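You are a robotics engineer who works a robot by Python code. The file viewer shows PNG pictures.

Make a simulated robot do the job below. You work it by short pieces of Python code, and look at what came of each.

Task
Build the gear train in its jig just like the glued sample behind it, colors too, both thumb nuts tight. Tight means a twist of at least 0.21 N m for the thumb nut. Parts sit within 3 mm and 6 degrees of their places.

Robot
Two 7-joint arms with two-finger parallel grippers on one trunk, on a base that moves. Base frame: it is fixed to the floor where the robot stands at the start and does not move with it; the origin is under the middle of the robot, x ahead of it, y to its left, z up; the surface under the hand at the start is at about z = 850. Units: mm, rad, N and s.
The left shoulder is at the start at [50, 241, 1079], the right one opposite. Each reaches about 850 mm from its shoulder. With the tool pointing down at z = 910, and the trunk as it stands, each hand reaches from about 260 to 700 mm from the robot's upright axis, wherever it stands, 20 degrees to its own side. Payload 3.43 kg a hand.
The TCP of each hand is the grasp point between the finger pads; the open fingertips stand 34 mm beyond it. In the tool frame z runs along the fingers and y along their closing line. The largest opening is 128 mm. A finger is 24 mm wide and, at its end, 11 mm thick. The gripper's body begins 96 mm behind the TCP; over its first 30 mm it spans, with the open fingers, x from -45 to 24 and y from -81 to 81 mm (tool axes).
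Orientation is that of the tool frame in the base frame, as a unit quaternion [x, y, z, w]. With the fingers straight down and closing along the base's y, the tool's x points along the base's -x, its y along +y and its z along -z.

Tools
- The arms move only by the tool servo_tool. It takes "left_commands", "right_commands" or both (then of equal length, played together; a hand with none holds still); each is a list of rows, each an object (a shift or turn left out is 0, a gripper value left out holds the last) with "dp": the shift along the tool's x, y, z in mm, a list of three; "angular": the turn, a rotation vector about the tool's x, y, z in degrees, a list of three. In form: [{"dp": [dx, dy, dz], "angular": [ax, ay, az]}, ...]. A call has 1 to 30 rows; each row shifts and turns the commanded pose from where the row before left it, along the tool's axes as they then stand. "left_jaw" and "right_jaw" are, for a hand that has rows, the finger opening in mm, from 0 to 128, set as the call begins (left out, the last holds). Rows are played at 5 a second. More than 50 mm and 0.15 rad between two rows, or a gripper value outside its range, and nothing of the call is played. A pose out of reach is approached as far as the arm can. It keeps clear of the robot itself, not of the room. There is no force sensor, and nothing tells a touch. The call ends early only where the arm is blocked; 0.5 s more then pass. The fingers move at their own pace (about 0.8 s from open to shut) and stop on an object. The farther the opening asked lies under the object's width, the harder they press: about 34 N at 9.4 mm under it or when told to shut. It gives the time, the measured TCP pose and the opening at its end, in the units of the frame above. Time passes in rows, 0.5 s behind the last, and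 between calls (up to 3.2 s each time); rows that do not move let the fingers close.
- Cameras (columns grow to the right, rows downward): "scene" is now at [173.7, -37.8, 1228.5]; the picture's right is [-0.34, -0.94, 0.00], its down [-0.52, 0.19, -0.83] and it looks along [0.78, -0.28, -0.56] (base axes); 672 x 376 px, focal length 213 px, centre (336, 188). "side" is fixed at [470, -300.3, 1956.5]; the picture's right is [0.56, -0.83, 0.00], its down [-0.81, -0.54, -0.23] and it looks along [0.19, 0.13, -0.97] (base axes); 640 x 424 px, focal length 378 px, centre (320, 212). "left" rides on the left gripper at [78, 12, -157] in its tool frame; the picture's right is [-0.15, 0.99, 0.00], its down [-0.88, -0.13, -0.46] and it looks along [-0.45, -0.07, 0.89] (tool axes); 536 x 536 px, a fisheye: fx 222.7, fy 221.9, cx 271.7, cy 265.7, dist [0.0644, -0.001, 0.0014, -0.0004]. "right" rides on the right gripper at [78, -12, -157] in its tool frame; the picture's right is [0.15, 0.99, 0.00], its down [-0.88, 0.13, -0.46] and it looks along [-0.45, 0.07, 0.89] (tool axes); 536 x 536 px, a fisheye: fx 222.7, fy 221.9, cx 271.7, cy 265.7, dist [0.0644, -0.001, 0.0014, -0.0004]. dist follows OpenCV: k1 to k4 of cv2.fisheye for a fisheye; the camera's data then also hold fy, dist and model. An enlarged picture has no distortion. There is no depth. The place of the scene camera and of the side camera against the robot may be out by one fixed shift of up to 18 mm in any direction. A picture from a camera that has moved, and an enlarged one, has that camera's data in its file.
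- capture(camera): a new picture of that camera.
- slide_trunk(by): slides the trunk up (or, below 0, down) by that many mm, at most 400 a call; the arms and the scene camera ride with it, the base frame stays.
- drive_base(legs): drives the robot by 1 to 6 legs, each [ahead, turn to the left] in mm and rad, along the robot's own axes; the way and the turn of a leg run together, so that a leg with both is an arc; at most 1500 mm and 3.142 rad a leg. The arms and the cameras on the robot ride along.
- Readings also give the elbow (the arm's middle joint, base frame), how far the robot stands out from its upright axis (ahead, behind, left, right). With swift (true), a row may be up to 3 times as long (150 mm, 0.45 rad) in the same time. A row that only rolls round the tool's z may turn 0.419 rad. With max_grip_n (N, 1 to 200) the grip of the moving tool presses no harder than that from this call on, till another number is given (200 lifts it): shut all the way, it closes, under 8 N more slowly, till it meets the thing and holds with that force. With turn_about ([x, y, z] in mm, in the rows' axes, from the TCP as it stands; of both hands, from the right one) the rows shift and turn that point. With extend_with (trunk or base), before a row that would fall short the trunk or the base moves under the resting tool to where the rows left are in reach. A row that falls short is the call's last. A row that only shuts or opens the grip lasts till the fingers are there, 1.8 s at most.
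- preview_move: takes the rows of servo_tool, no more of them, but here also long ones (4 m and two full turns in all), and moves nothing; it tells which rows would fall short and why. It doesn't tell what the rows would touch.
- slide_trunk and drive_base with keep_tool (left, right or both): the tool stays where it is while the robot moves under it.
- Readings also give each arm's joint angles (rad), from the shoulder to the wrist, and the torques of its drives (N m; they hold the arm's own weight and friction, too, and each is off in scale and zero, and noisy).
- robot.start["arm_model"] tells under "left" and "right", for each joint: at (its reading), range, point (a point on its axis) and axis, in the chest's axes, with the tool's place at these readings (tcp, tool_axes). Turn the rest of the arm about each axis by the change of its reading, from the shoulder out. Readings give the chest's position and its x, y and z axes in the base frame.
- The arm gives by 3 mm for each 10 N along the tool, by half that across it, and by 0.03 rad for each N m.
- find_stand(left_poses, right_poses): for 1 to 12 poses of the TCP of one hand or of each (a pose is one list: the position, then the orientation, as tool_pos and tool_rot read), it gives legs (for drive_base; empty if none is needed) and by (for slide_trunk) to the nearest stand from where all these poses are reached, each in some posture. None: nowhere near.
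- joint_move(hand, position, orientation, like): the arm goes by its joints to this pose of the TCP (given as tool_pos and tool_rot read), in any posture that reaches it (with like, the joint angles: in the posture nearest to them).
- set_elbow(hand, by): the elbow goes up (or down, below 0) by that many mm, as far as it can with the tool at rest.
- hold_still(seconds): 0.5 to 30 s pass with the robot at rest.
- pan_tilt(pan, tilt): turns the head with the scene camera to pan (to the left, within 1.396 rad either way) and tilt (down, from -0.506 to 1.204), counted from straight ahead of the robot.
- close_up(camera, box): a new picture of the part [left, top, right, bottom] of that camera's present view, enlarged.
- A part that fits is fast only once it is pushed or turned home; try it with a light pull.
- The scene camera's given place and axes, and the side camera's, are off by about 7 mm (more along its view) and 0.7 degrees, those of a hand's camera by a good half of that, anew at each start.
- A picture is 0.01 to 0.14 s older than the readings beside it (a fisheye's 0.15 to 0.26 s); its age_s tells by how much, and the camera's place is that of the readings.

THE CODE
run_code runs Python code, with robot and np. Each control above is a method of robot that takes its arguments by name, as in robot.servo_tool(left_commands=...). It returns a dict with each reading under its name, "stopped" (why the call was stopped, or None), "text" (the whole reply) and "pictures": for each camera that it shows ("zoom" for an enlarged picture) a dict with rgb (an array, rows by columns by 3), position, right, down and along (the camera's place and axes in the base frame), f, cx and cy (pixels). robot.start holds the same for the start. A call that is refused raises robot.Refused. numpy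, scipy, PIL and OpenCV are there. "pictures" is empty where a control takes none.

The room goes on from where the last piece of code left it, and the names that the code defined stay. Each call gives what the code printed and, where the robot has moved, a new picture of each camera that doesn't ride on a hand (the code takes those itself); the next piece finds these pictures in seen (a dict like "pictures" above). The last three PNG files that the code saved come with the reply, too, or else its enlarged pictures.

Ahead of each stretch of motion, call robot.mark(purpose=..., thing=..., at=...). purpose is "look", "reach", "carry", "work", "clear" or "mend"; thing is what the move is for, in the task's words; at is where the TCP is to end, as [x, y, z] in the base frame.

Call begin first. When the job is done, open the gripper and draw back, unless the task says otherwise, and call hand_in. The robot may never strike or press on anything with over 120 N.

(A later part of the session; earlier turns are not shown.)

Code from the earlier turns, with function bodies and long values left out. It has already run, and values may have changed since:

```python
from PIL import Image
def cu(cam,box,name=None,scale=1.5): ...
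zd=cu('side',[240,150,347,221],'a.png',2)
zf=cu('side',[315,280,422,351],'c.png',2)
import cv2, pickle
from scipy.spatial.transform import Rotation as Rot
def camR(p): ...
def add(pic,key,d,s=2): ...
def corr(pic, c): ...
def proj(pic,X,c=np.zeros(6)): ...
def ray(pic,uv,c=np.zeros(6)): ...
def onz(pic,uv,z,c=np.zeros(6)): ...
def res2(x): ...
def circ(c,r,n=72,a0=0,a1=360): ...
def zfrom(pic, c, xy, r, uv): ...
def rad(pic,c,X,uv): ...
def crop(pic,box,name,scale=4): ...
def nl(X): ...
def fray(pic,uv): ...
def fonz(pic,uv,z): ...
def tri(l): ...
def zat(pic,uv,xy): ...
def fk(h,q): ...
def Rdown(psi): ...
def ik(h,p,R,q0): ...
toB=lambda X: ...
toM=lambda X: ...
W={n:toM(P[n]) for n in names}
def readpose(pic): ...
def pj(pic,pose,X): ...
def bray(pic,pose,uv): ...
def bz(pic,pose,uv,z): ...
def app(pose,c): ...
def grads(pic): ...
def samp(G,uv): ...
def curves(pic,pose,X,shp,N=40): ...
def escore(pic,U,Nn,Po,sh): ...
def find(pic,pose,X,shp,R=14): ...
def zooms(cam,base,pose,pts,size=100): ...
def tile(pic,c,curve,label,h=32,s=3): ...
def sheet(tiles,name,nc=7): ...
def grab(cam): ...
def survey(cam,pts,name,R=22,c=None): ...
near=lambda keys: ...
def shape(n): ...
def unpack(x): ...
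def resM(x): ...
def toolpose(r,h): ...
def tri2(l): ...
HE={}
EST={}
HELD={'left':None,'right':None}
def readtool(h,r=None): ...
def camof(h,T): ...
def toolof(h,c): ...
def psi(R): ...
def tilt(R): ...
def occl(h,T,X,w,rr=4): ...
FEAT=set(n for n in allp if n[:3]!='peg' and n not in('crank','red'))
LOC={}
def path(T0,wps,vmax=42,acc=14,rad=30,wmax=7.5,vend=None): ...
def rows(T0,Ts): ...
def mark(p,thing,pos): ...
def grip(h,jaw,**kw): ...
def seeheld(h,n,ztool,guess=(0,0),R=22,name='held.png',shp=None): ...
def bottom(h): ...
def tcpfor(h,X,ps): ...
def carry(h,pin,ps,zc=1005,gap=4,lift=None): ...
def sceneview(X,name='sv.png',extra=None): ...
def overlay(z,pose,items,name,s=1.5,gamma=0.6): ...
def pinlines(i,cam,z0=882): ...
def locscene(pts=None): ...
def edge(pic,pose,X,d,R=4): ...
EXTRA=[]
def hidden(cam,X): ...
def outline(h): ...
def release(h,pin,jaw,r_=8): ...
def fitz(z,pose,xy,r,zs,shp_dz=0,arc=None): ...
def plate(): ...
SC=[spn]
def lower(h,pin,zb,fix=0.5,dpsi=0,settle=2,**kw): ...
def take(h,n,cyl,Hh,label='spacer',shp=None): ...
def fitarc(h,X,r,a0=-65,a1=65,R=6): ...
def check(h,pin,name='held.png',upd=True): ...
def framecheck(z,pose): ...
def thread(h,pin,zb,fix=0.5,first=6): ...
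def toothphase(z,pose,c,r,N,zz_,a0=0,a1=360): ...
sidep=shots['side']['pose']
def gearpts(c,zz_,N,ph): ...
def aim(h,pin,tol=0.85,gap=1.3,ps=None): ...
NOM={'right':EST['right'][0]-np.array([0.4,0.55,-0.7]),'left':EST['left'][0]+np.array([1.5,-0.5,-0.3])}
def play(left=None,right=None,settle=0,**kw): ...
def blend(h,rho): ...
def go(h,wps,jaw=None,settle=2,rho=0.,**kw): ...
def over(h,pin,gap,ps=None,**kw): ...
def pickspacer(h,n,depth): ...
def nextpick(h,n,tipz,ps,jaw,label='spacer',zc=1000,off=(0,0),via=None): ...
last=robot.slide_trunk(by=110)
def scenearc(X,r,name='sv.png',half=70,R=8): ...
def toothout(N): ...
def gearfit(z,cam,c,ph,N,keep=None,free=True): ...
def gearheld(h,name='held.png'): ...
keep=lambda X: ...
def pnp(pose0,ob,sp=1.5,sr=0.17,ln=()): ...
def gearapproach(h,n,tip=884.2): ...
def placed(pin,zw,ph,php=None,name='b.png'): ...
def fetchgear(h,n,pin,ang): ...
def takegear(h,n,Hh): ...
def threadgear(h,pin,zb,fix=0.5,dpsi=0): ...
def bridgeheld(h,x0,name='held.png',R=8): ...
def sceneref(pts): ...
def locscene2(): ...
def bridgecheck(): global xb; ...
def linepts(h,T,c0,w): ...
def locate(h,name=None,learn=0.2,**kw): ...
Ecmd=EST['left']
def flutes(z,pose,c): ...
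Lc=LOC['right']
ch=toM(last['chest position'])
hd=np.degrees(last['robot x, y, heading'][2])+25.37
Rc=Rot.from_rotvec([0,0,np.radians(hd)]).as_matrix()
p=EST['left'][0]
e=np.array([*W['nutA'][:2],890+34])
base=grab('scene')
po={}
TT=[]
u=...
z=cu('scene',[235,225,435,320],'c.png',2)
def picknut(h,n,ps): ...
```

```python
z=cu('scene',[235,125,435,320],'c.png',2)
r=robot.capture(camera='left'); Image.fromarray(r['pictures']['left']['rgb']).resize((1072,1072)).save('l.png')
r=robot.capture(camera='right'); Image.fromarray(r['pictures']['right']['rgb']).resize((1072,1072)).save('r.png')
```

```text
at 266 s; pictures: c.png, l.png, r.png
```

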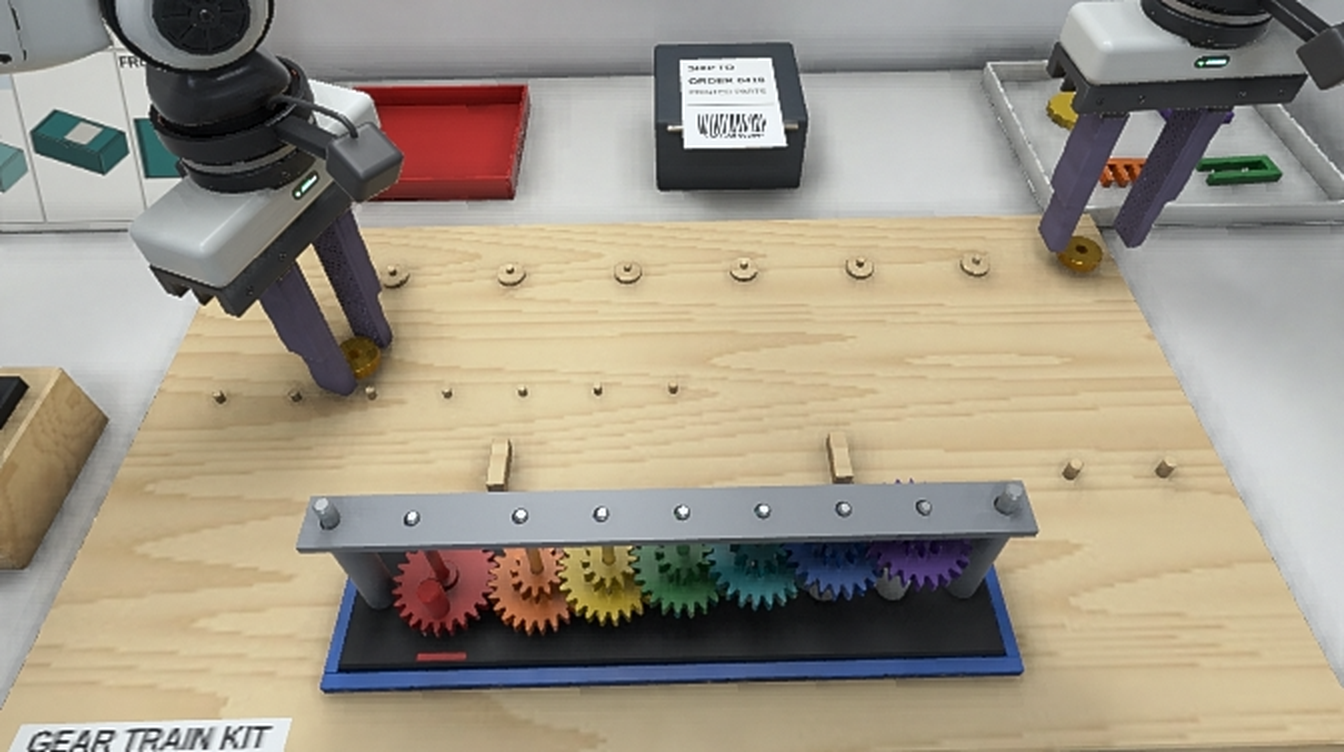

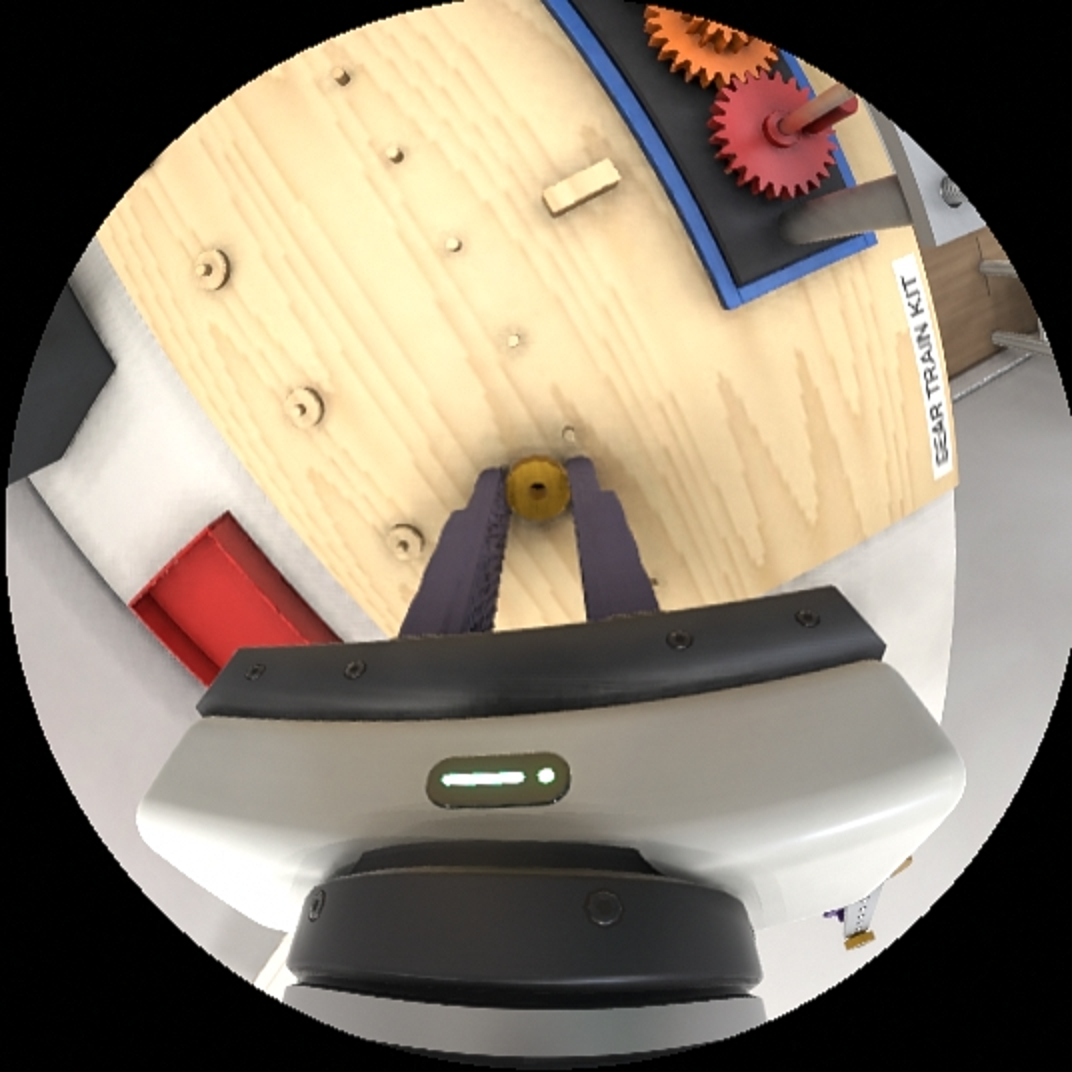

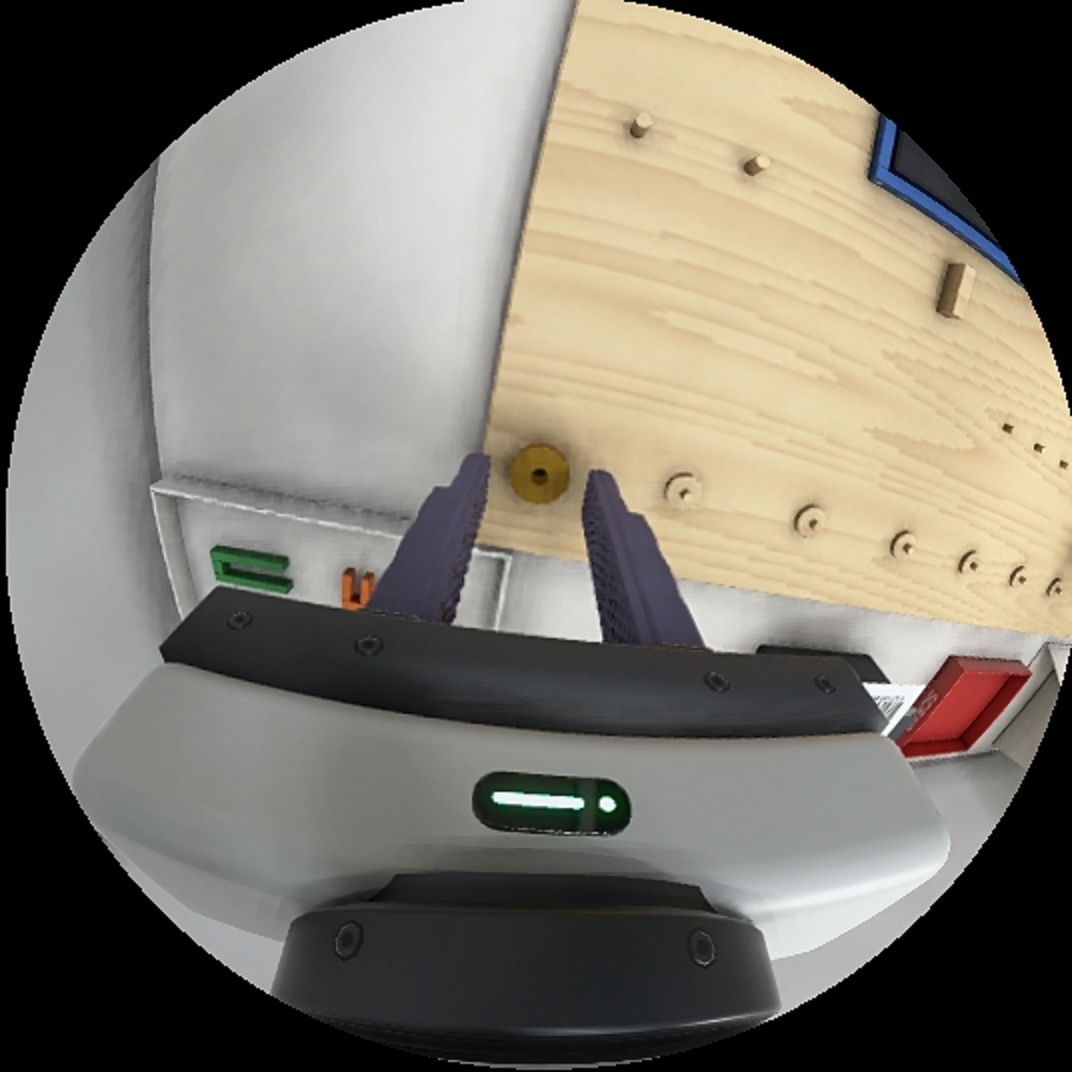

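```python
HELD['left']['top']=np.array([0.8,0.09,25.2]); HELD['left']['shp']=[(4.25,0,0)]
blend('left',0.5)
carry('left','P0',262,gap=4.5)
print(last['left_joint angles'],last['left_joint torques'],last["left joints allow a turn about the tool's z of"])
e=check('left','P0')
r=robot.capture(camera='left'); Image.fromarray(r['pictures']['left']['rgb']).resize((1072,1072)).save('l.png')
z,pose=sceneview(W['P0']+[0,0,5])
```

```text
left 14 rows: read [  -0.72  151.59 1024.42] off [-1.11  0.59 -1.24] psi 262.0 w 28.5 t 269.3
[2.049, 0.785, -1.847, 2.175, 1.887, -1.445, 2.768] [10.97, -0.4, 5.56, -2.36, -0.04, 0.03, 0.0] [5.76, -0.524]
left tcp [  -0.42  151.42 1024.84] psi 262.03 tilt [-0.05  0.24] | vs est [-0.81  0.42 -0.82] | vs read [ 0.29 -0.17  0.42] | pts ['P1', 'P2', 'P3', 'P4'] lines 43 px 0.31
 held nutA [ 0.77 -0.01 25.2 ] score 2.5
 pin minus bottom [ 0.85 -0.58 -3.68] part tilt [-0.05  0.24]
at 269 s; pictures: scene, side, held.png, l.png, sv.png
```

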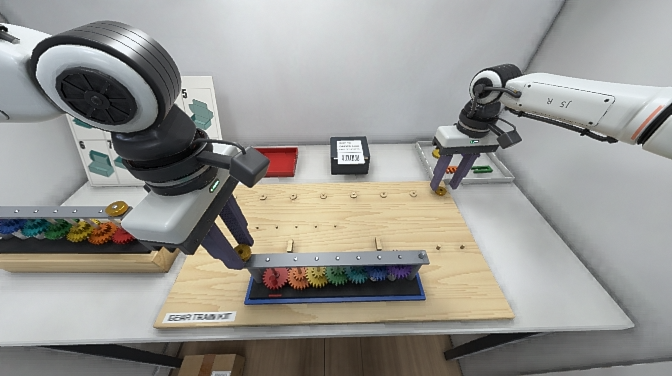

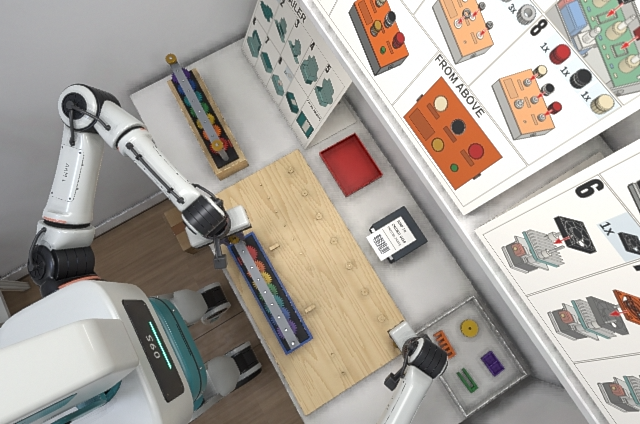

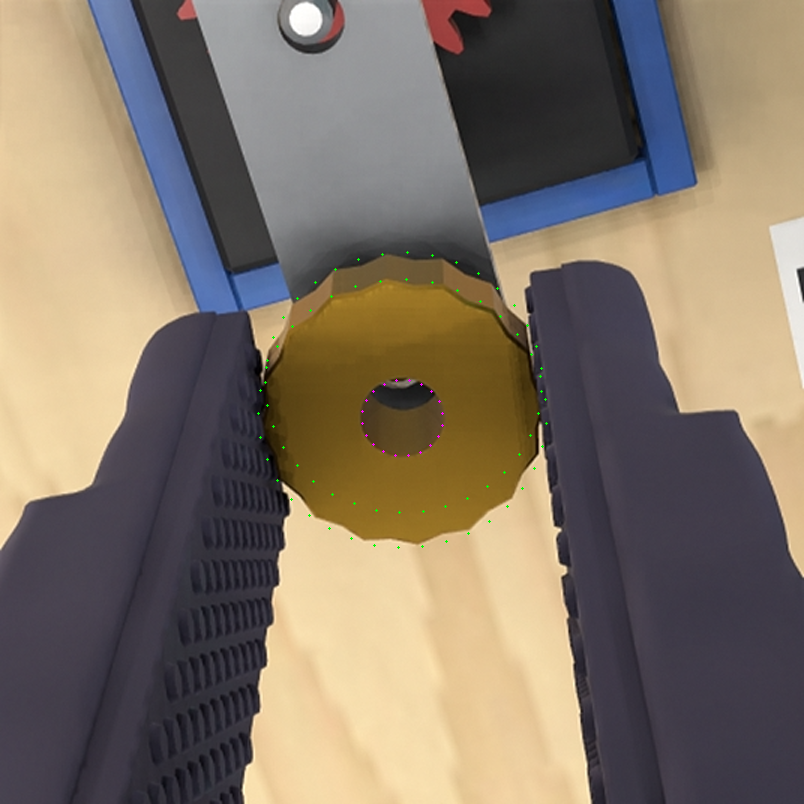

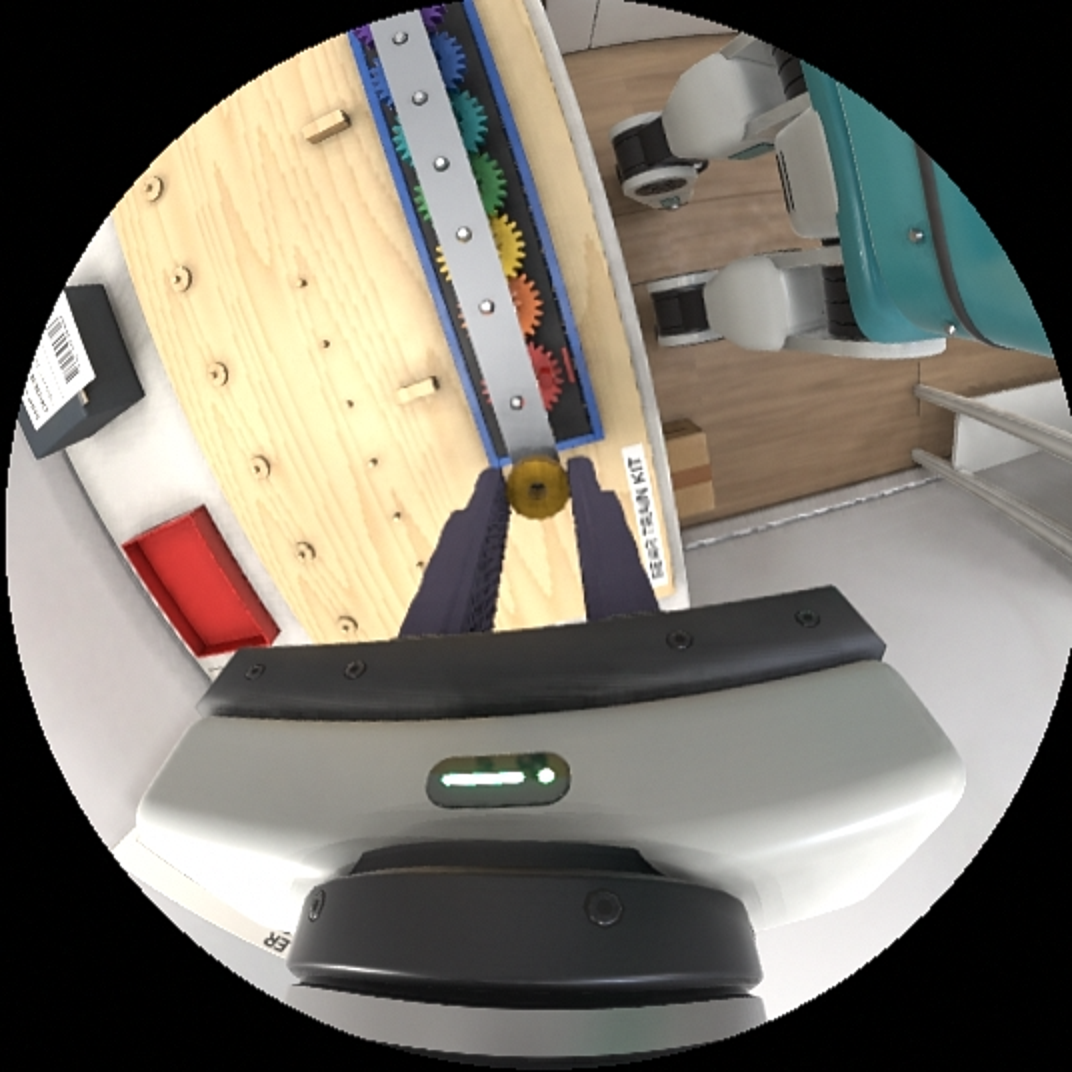

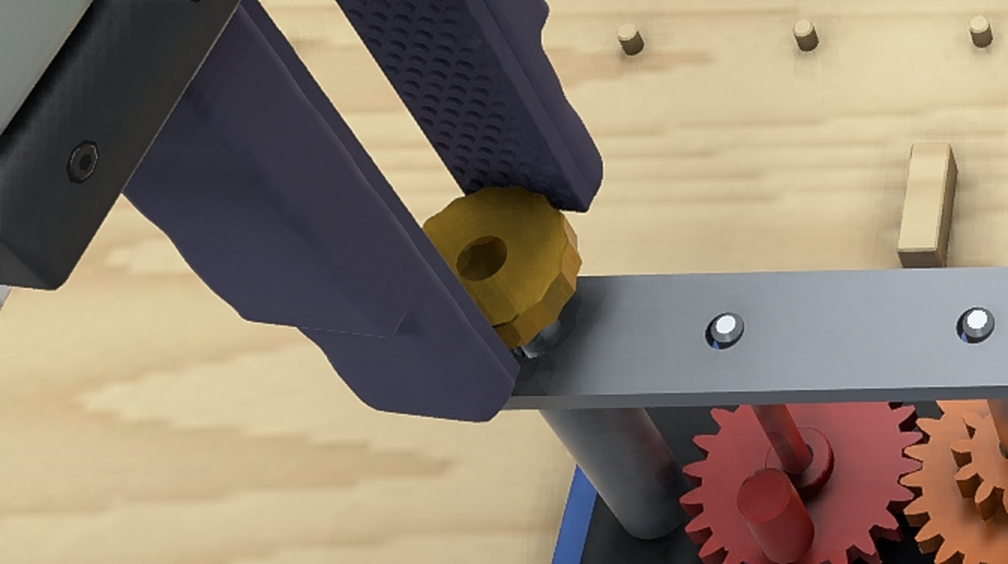

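```python
def nutview(h,Xg,name='sv.png',R=10,rr=4.25):
    """nut's top hole from the head camera + hand camera"""
    locscene2(); z,_=sceneview(Xg,None); cam=SC[0]
    u,sc,cv=find(z,cam,Xg,[(rr,0,0)],R)
    im=cv2.resize(z['rgb'],None,fx=1.5,fy=1.5,interpolation=cv2.INTER_CUBIC)
    for p in cv[::2]: cv2.circle(im,tuple(int(v) for v in p*1.5),1,(255,0,255),-1)
    for n in['P1','P2','P6','P7']:
        p=pj(z,cam,W[n]); cv2.circle(im,tuple(int(v) for v in p*1.5),2,(255,0,0),-1)
    Image.fromarray(im).save(name)
    return z,cam,u,sc
T=EST['left']; Xg=T[0]+T[1]@HELD['left']['top']
z,cam,u,sc=nutview('left',Xg); print(sc,u,pj(z,cam,Xg))
zh=LOC['left']['heldpic']; uh=pj(zh,HE['left'],HELD['left']['top'])
X,res=tri2([(z,cam,u),(zh,LOC['left']['cam'],uh)]); print(X,res,Xg,(X-T[0])@T[1])
for n in ['P1','P2']:
    uu,s,_=find(z,cam,W[n],shape(n),6); print(n,uu-pj(z,cam,W[n]),s)
```

```text
head moved [-0.04 -0.1   1.18] lines 71 px 0.15
3.084128346318417 [339.33 184.2 ] [338.09 184.08]
[ -0.6  150.65 999.46] 0.15393085614939767 [ -0.65 150.74 999.64] [ 0.88  0.03 25.38]
P1 [0.8  0.24] 5.351544009289505
P2 [-3.64  1.43] 3.44205747987192
at 269 s; pictures: sv.png
```

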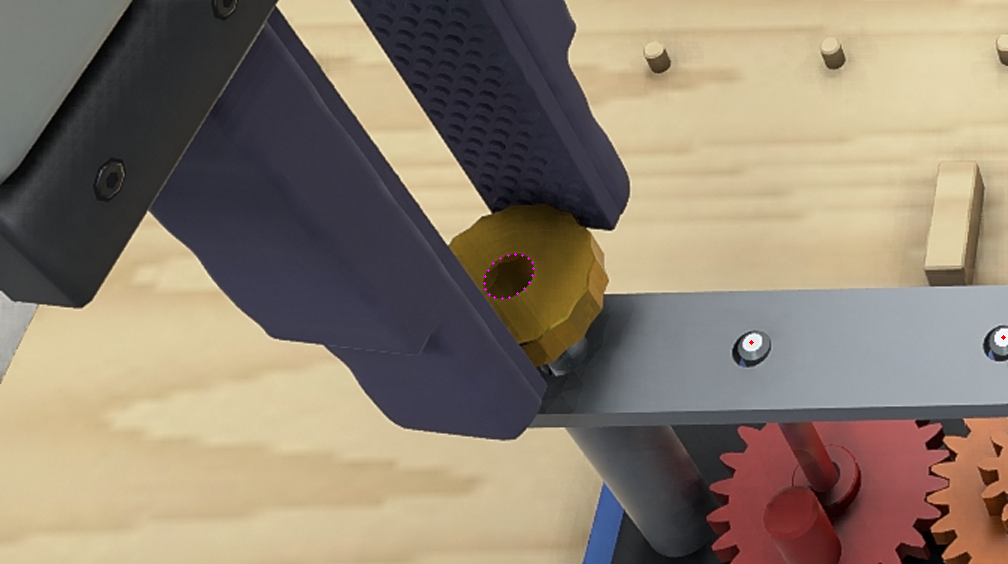

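```python
HELD['left']['top']=np.array([0.85,0.0,25.35])
mark('carry','thumb nut',tcpfor('left',W['P0']+[0,0,1.2],262))
over('left','P0',1.2)
e=check('left','P0'); print(last['left_joint torques'])
```

```text
left 4 rows: read [   0.49  151.61 1022.92] off [0.15 0.71 0.41] psi 262.0 w 28.5 t 270.2
left tcp [   0.63  150.84 1023.52] psi 261.98 tilt [-0.05  0.21] | vs est [ 0.29 -0.06  1.01] | vs read [ 0.14 -0.77  0.6 ] | pts ['P1', 'P2', 'P3', 'P4'] lines 41 px 0.36
 held nutA [ 0.75 -0.03 25.35] score 2.5
 pin minus bottom [-0.29  0.08 -2.21] part tilt [-0.05  0.21]
[11.0, -0.33, 5.76, -2.05, -0.06, 0.02, 0.04]
at 270 s; pictures: scene, side, held.png
```

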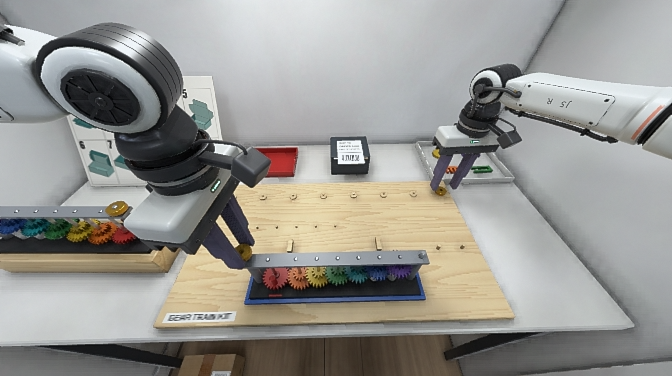

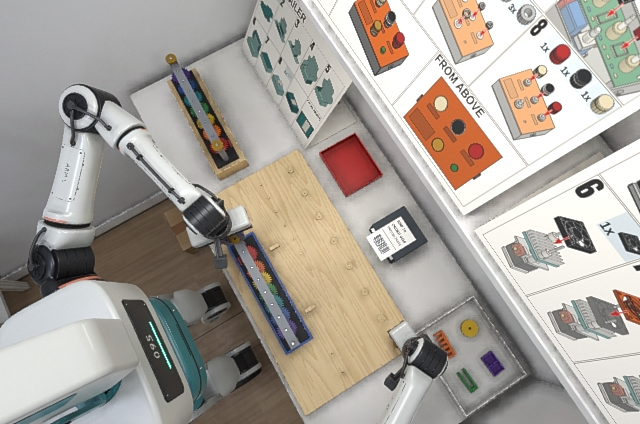

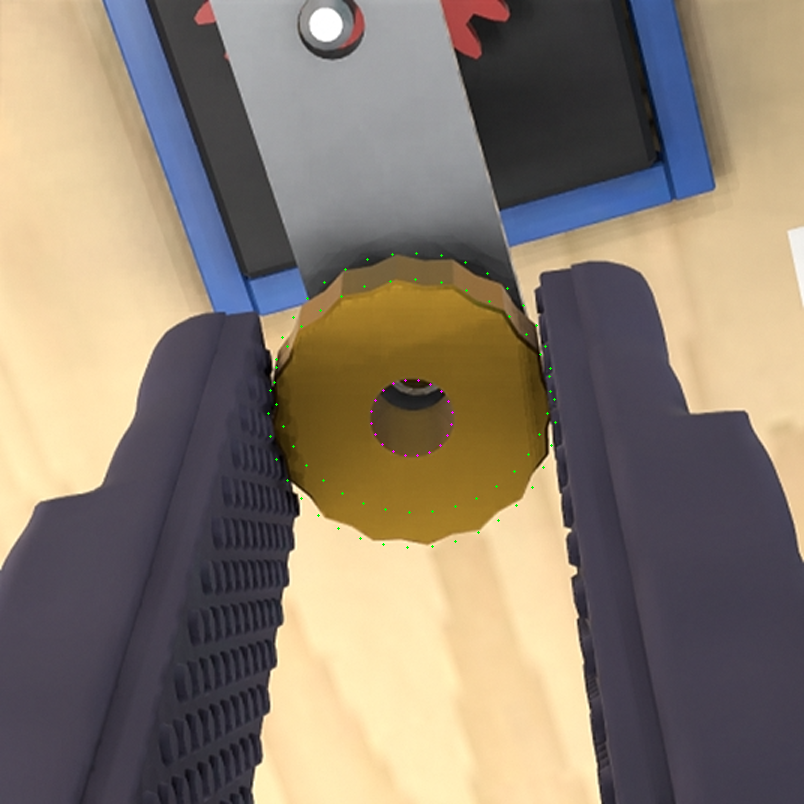

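```python
mark('carry','thumb nut',tcpfor('left',np.r_[W['P0'][:2],979],262))
blend('left',0.6)
lower('left','P0',979.0,fix=0.5,vmax=3,acc=3,settle=2)
CMD={'left':(EST['left'][0].copy(),EST['left'][1].copy())}
print('cmd bottom',CMD['left'][0][2]-bottom('left')[2])
nom=NOM['left'].copy()
e=check('left','P0'); print(last['left_joint torques'])
z,pose=sceneview(W['P0']+[0,0,5])
```

```text
left 5 rows: read [   0.32  151.97 1017.22] off [-0.18  1.11 -0.13] psi 262.0 w 28.5 t 271.3
cmd bottom 979.0026828162927
left tcp [  -0.26  150.71 1017.85] psi 262.02 tilt [-0.03  0.22] | vs est [-0.75 -0.16  0.5 ] | vs read [-0.58 -1.27  0.63] | pts ['P1', 'P2', 'P3', 'P4'] lines 39 px 0.50
 held nutA [ 0.76  0.01 25.35] score 3.0
 pin minus bottom [0.58 0.21 3.46] part tilt [-0.03  0.22]
[10.43, -1.11, 5.47, -2.33, -0.13, 0.11, 0.05]
at 271 s; pictures: scene, side, held.png, sv.png
```

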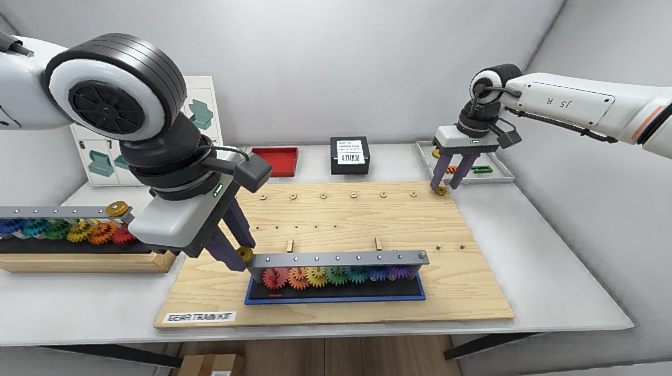

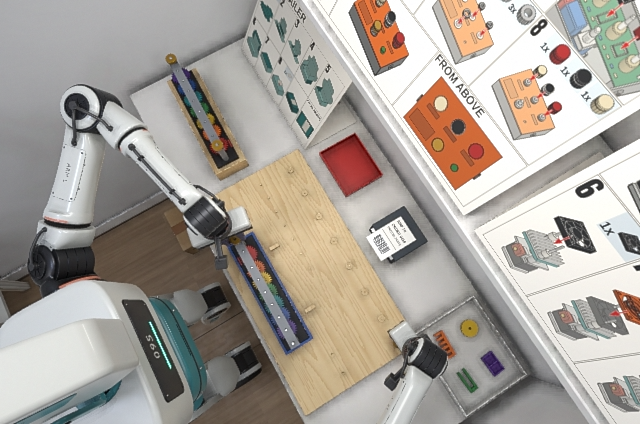

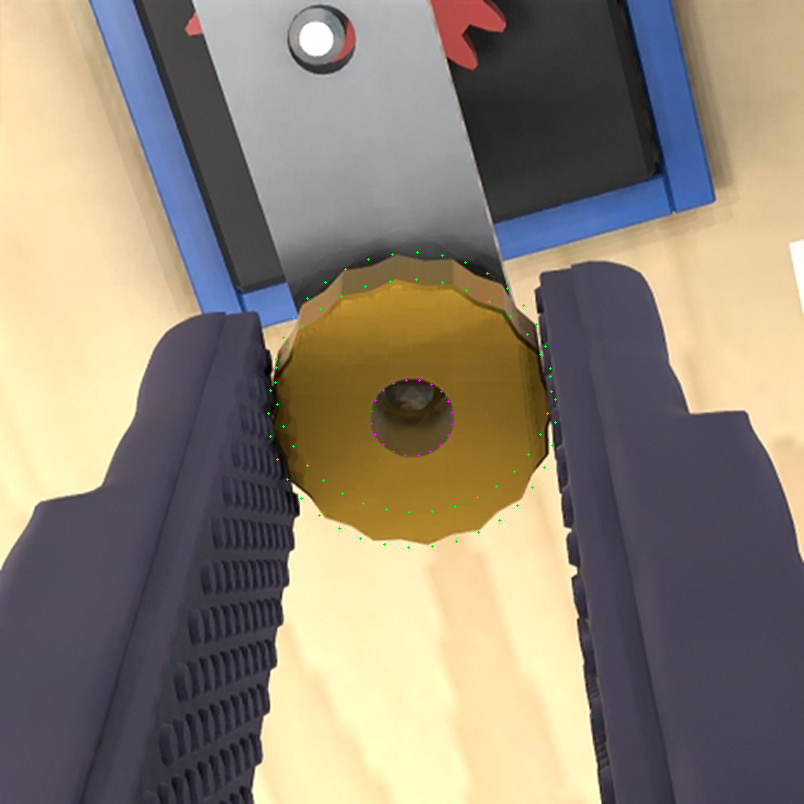

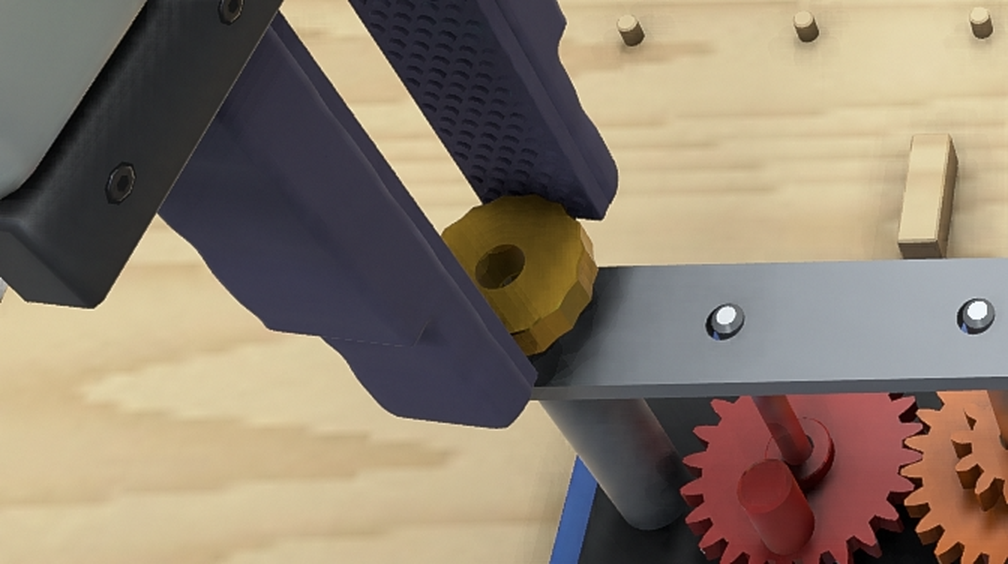

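```python
h='left'
mark('carry','thumb nut',tcpfor(h,np.r_[W['P0'][:2],972],262))
off0=readtool(h)[0][2]-EST[h][0][2]
zb=EST[h][0][2]-bottom(h)[2]
for k in range(3):
    zb-=3.5
    lower(h,'P0',zb,fix=0.3 if k==0 else 0,vmax=3,acc=4,settle=0)
    lag=readtool(h)[0][2]-EST[h][0][2]-off0; print('cmd bottom %.1f lag %.2f'%(zb,lag),last['left_joint torques'])
    if lag>1.4: break
CMD[h]=(EST[h][0].copy(),EST[h][1].copy())
e=check('left','P0')
z,pose=sceneview(W['P0']+[0,0,5])
```

```text
left 2 rows: read [  -0.29  150.47 1015.52] off [-0.21 -0.3   1.17] psi 262.0 w 28.5 t 272.2
cmd bottom 976.0 lag 1.80 [10.44, -0.78, 5.54, -2.22, -0.14, 0.09, 0.06]
left tcp [  -0.05  150.73 1015.39] psi 262.01 tilt [-0.02  0.25] | vs est [ 0.03 -0.04  1.03] | vs read [ 0.24  0.27 -0.13] | pts ['P1', 'P2', 'P3', 'P4'] lines 38 px 0.58
 held nutA [ 0.75  0.02 25.35] score 3.0
 pin minus bottom [0.37 0.16 5.93] part tilt [-0.02  0.25]
at 272 s; pictures: scene, side, held.png, sv.png
```

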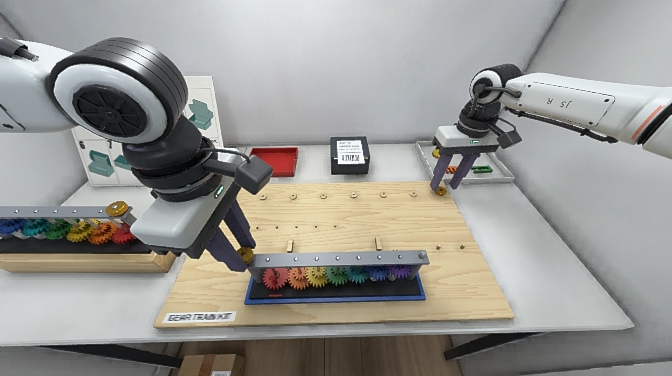

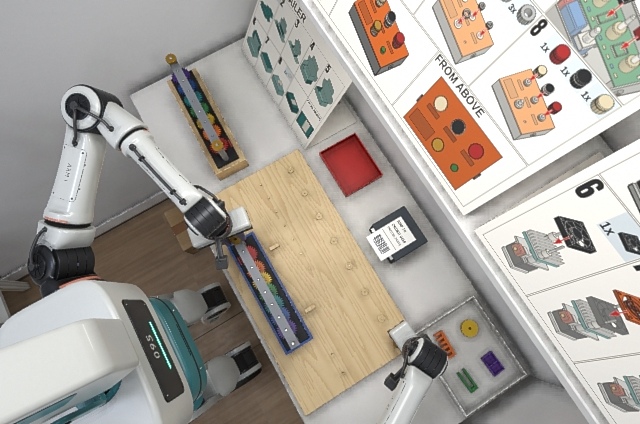

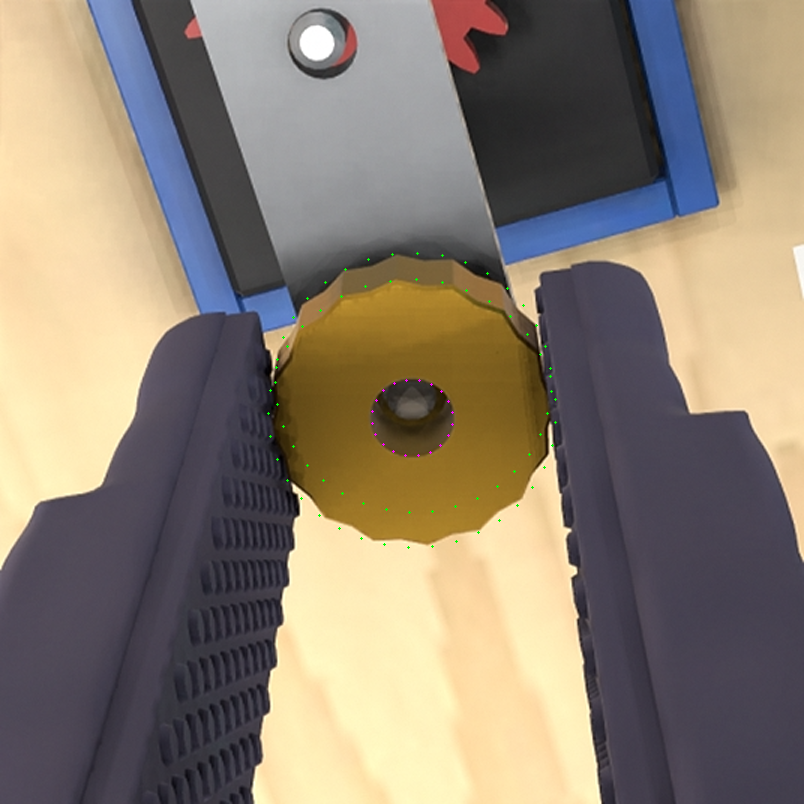

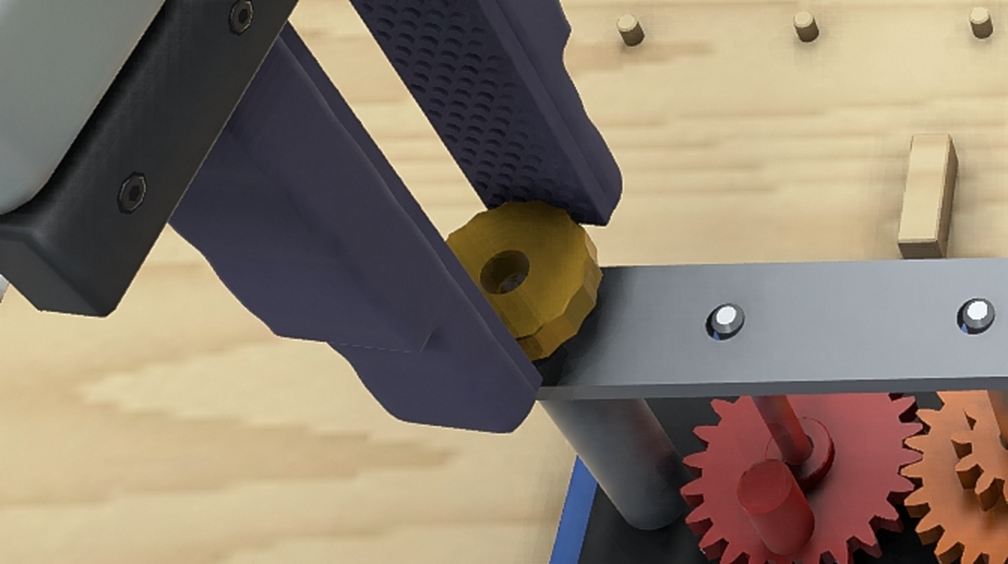

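```python
h='left'
mark('carry','thumb nut',tcpfor(h,np.r_[W['P0'][:2],972],262))
EST[h]=CMD[h]
lower(h,'P0',972.5,fix=0.3,vmax=3,acc=4,settle=2)
print(last['left_joint torques'])
CMD[h]=(EST[h][0].copy(),EST[h][1].copy())
e=check('left','P0')
z,pose=sceneview(W['P0']+[0,0,5])
```

```text
left 4 rows: read [   0.58  151.43 1011.22] off [0.54 0.58 0.37] psi 262.2 w 28.5 t 273.1
[11.01, -0.49, 5.61, -2.21, -0.26, -0.37, 0.03]
left tcp [   0.37  151.01 1011.45] psi 261.97 tilt [-0.25  0.2 ] | vs est [0.34 0.15 0.6 ] | vs read [-0.2  -0.42  0.23] | pts ['P1', 'P2', 'P3', 'P4'] lines 38 px 0.56
 held nutA [ 0.81  0.02 25.35] score 3.1
 pin minus bottom [ 0.1  -0.08  9.86] part tilt [-0.25  0.2 ]
at 273 s; pictures: scene, side, held.png, sv.png
```

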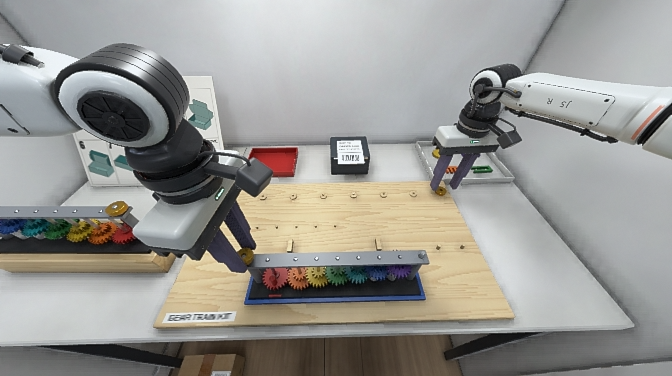

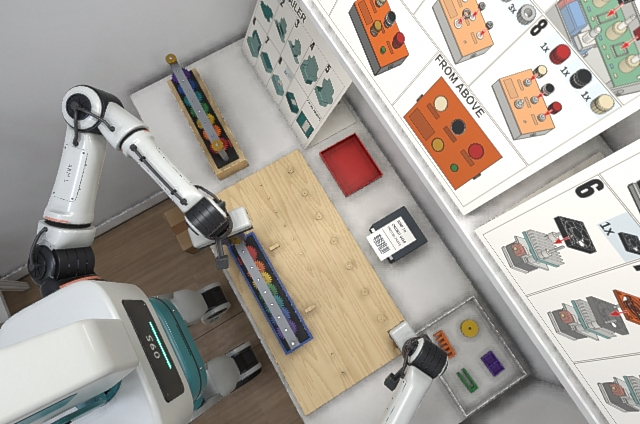

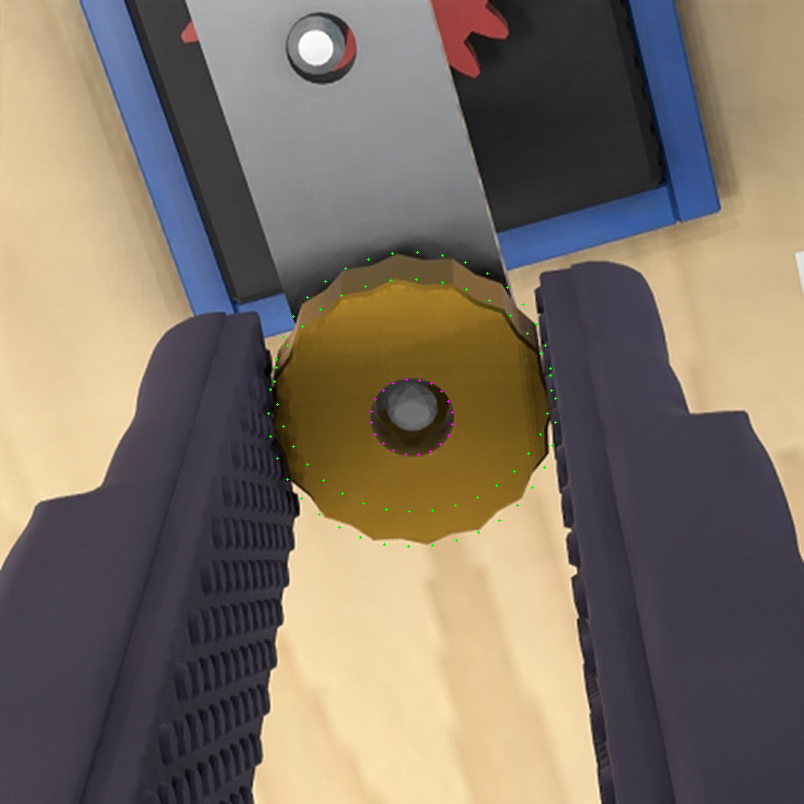

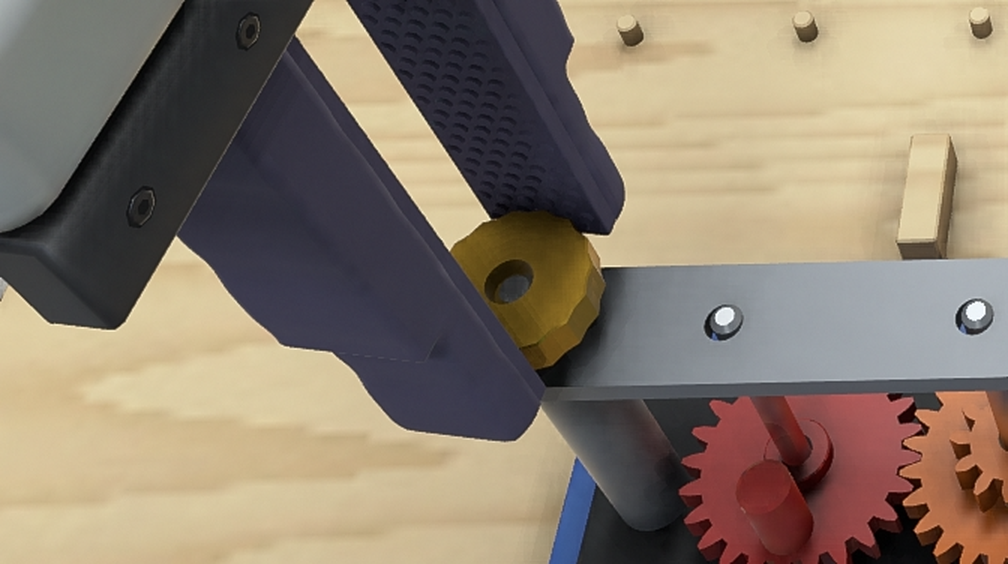

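```python
h='left'
mark('carry','thumb nut',tcpfor(h,np.r_[W['P0'][:2],970],262))
EST[h]=CMD[h]
lower(h,'P0',970.0,fix=0.0,vmax=3,acc=4,settle=2)
print(last['left_joint torques'])
CMD[h]=(EST[h][0].copy(),EST[h][1].copy())
e=check('left','P0')
z,pose=sceneview(W['P0']+[0,0,5])
```

```text
left 4 rows: read [   0.58  151.43 1011.22] off [0.54 0.58 2.87] psi 262.2 w 28.5 t 274.0
[9.89, -0.15, 4.19, -1.84, -0.34, -0.39, 0.04]
left tcp [   0.31  151.05 1011.43] psi 261.97 tilt [-0.19  0.15] | vs est [0.28 0.19 3.08] | vs read [-0.27 -0.38  0.21] | pts ['P1', 'P2', 'P3', 'P4'] lines 38 px 0.54
 held nutA [ 0.81  0.02 25.35] score 3.2
 pin minus bottom [ 0.13 -0.09  9.88] part tilt [-0.19  0.15]
at 274 s; pictures: scene, side, held.png, sv.png
```

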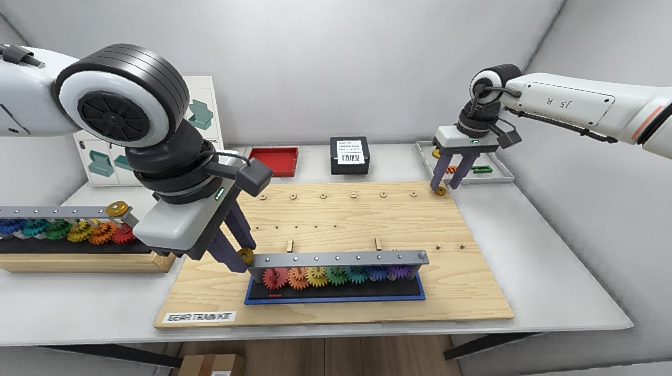

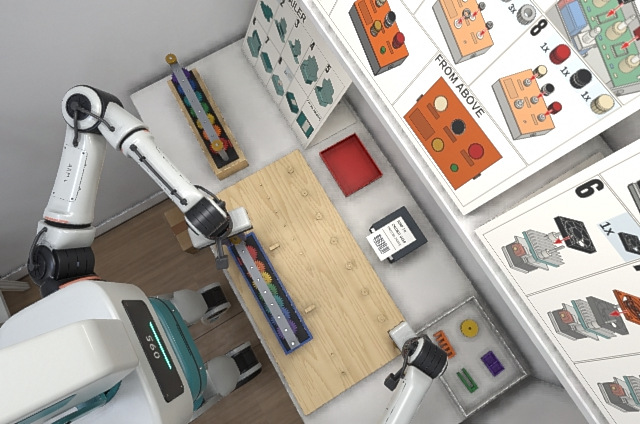

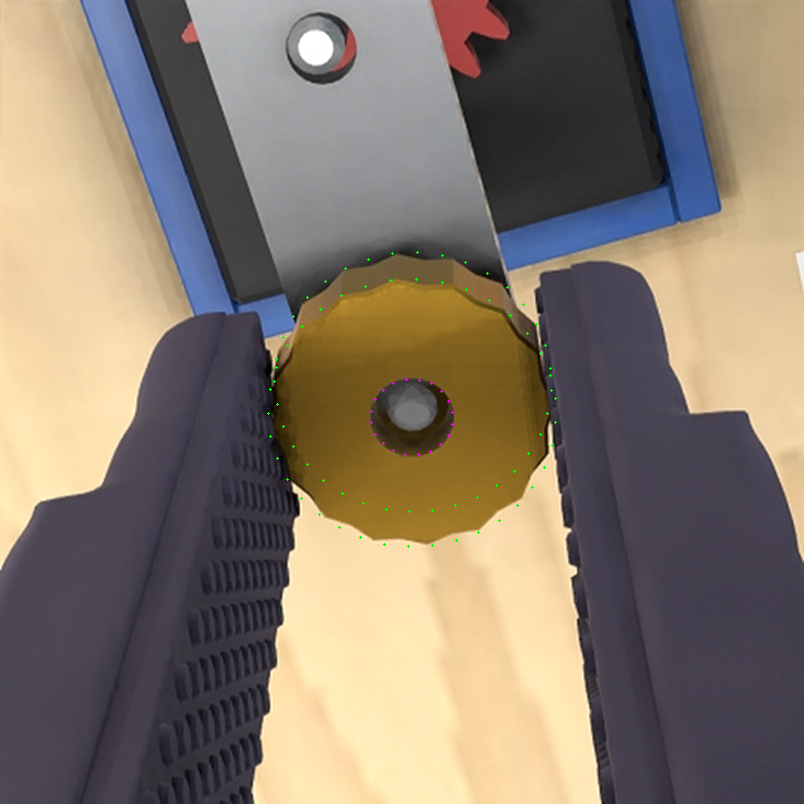

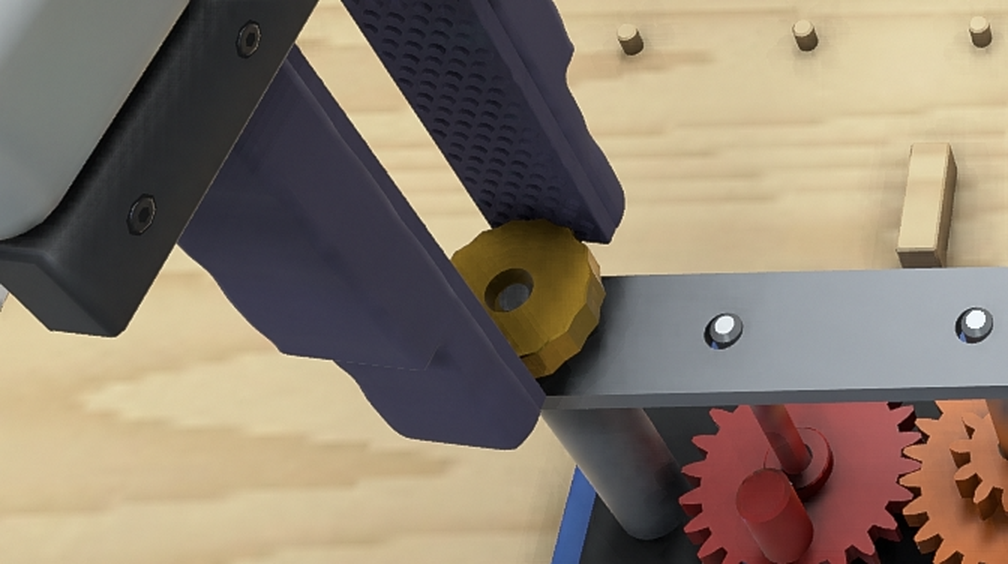

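```python
def rollrows(deg,vmax=22,acc=8):
    s=np.sign(deg); D=abs(deg); n=1
    while True:
        v=np.minimum(vmax,np.minimum(np.arange(1,n+1),np.arange(n,0,-1))*acc).astype(float)
        if v.sum()>=D: break
        n+=1
    return list(s*v*D/v.sum())
R_=[{'angular':[0,0,float(a)]} for a in rollrows(325)]
print(len(R_))
for kw in [dict(turn_about=[0.8,0,0]),{}]:
    try: print(robot.preview_move(left_commands=R_,**kw)['text'])
    except Exception as e: print('ERR',e)
print(last['text'])
```

```text
17
every row is in reach
every row is in reach
t: 274.0
left_tool_pos: [489.1, -33.4, 1010.6]
left_tool_rot: [-0.475, 0.88, 0.001, 0.0]
left_width: 28.5
left_joint angles: [2.019, 0.784, -1.864, 2.182, 1.85, -1.422, 2.775]
left_joint torques: [9.89, -0.15, 4.19, -1.84, -0.34, -0.39, 0.04]
left_elbow: [535.6, 263.4, 1288.3]
right_tool_pos: [506.3, -541.8, 927.5]
right_tool_rot: [0.195, 0.981, -0.002, 0.0]
right_width: 43.6
right_joint angles: [1.628, 0.6, -1.778, 1.073, -1.449, 1.442, -2.747]
right_joint torques: [12.23, -0.08, 5.73, -1.17, -0.07, 0.2, -0.02]
right_elbow: [208.4, -524.4, 1201.5]
left joints allow a turn about the tool's z of: [5.76, -0.175]
trunk travel left (down, up): [-360.0, 41.0]
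robot x, y, heading: [101.4, -23.1, -0.46]
stands out: [638.0, 280.0, 512.0, 466.0]
chest position: [102.0, -23.6, 1188.2]
chest axes: [[0.897, -0.4421, 0.0003], [0.4421, 0.897, 0.0003], [-0.0004, -0.0002, 1.0]]
head pan, tilt: [0.002, 0.801]
at 274 s; pictures: scene, side
```

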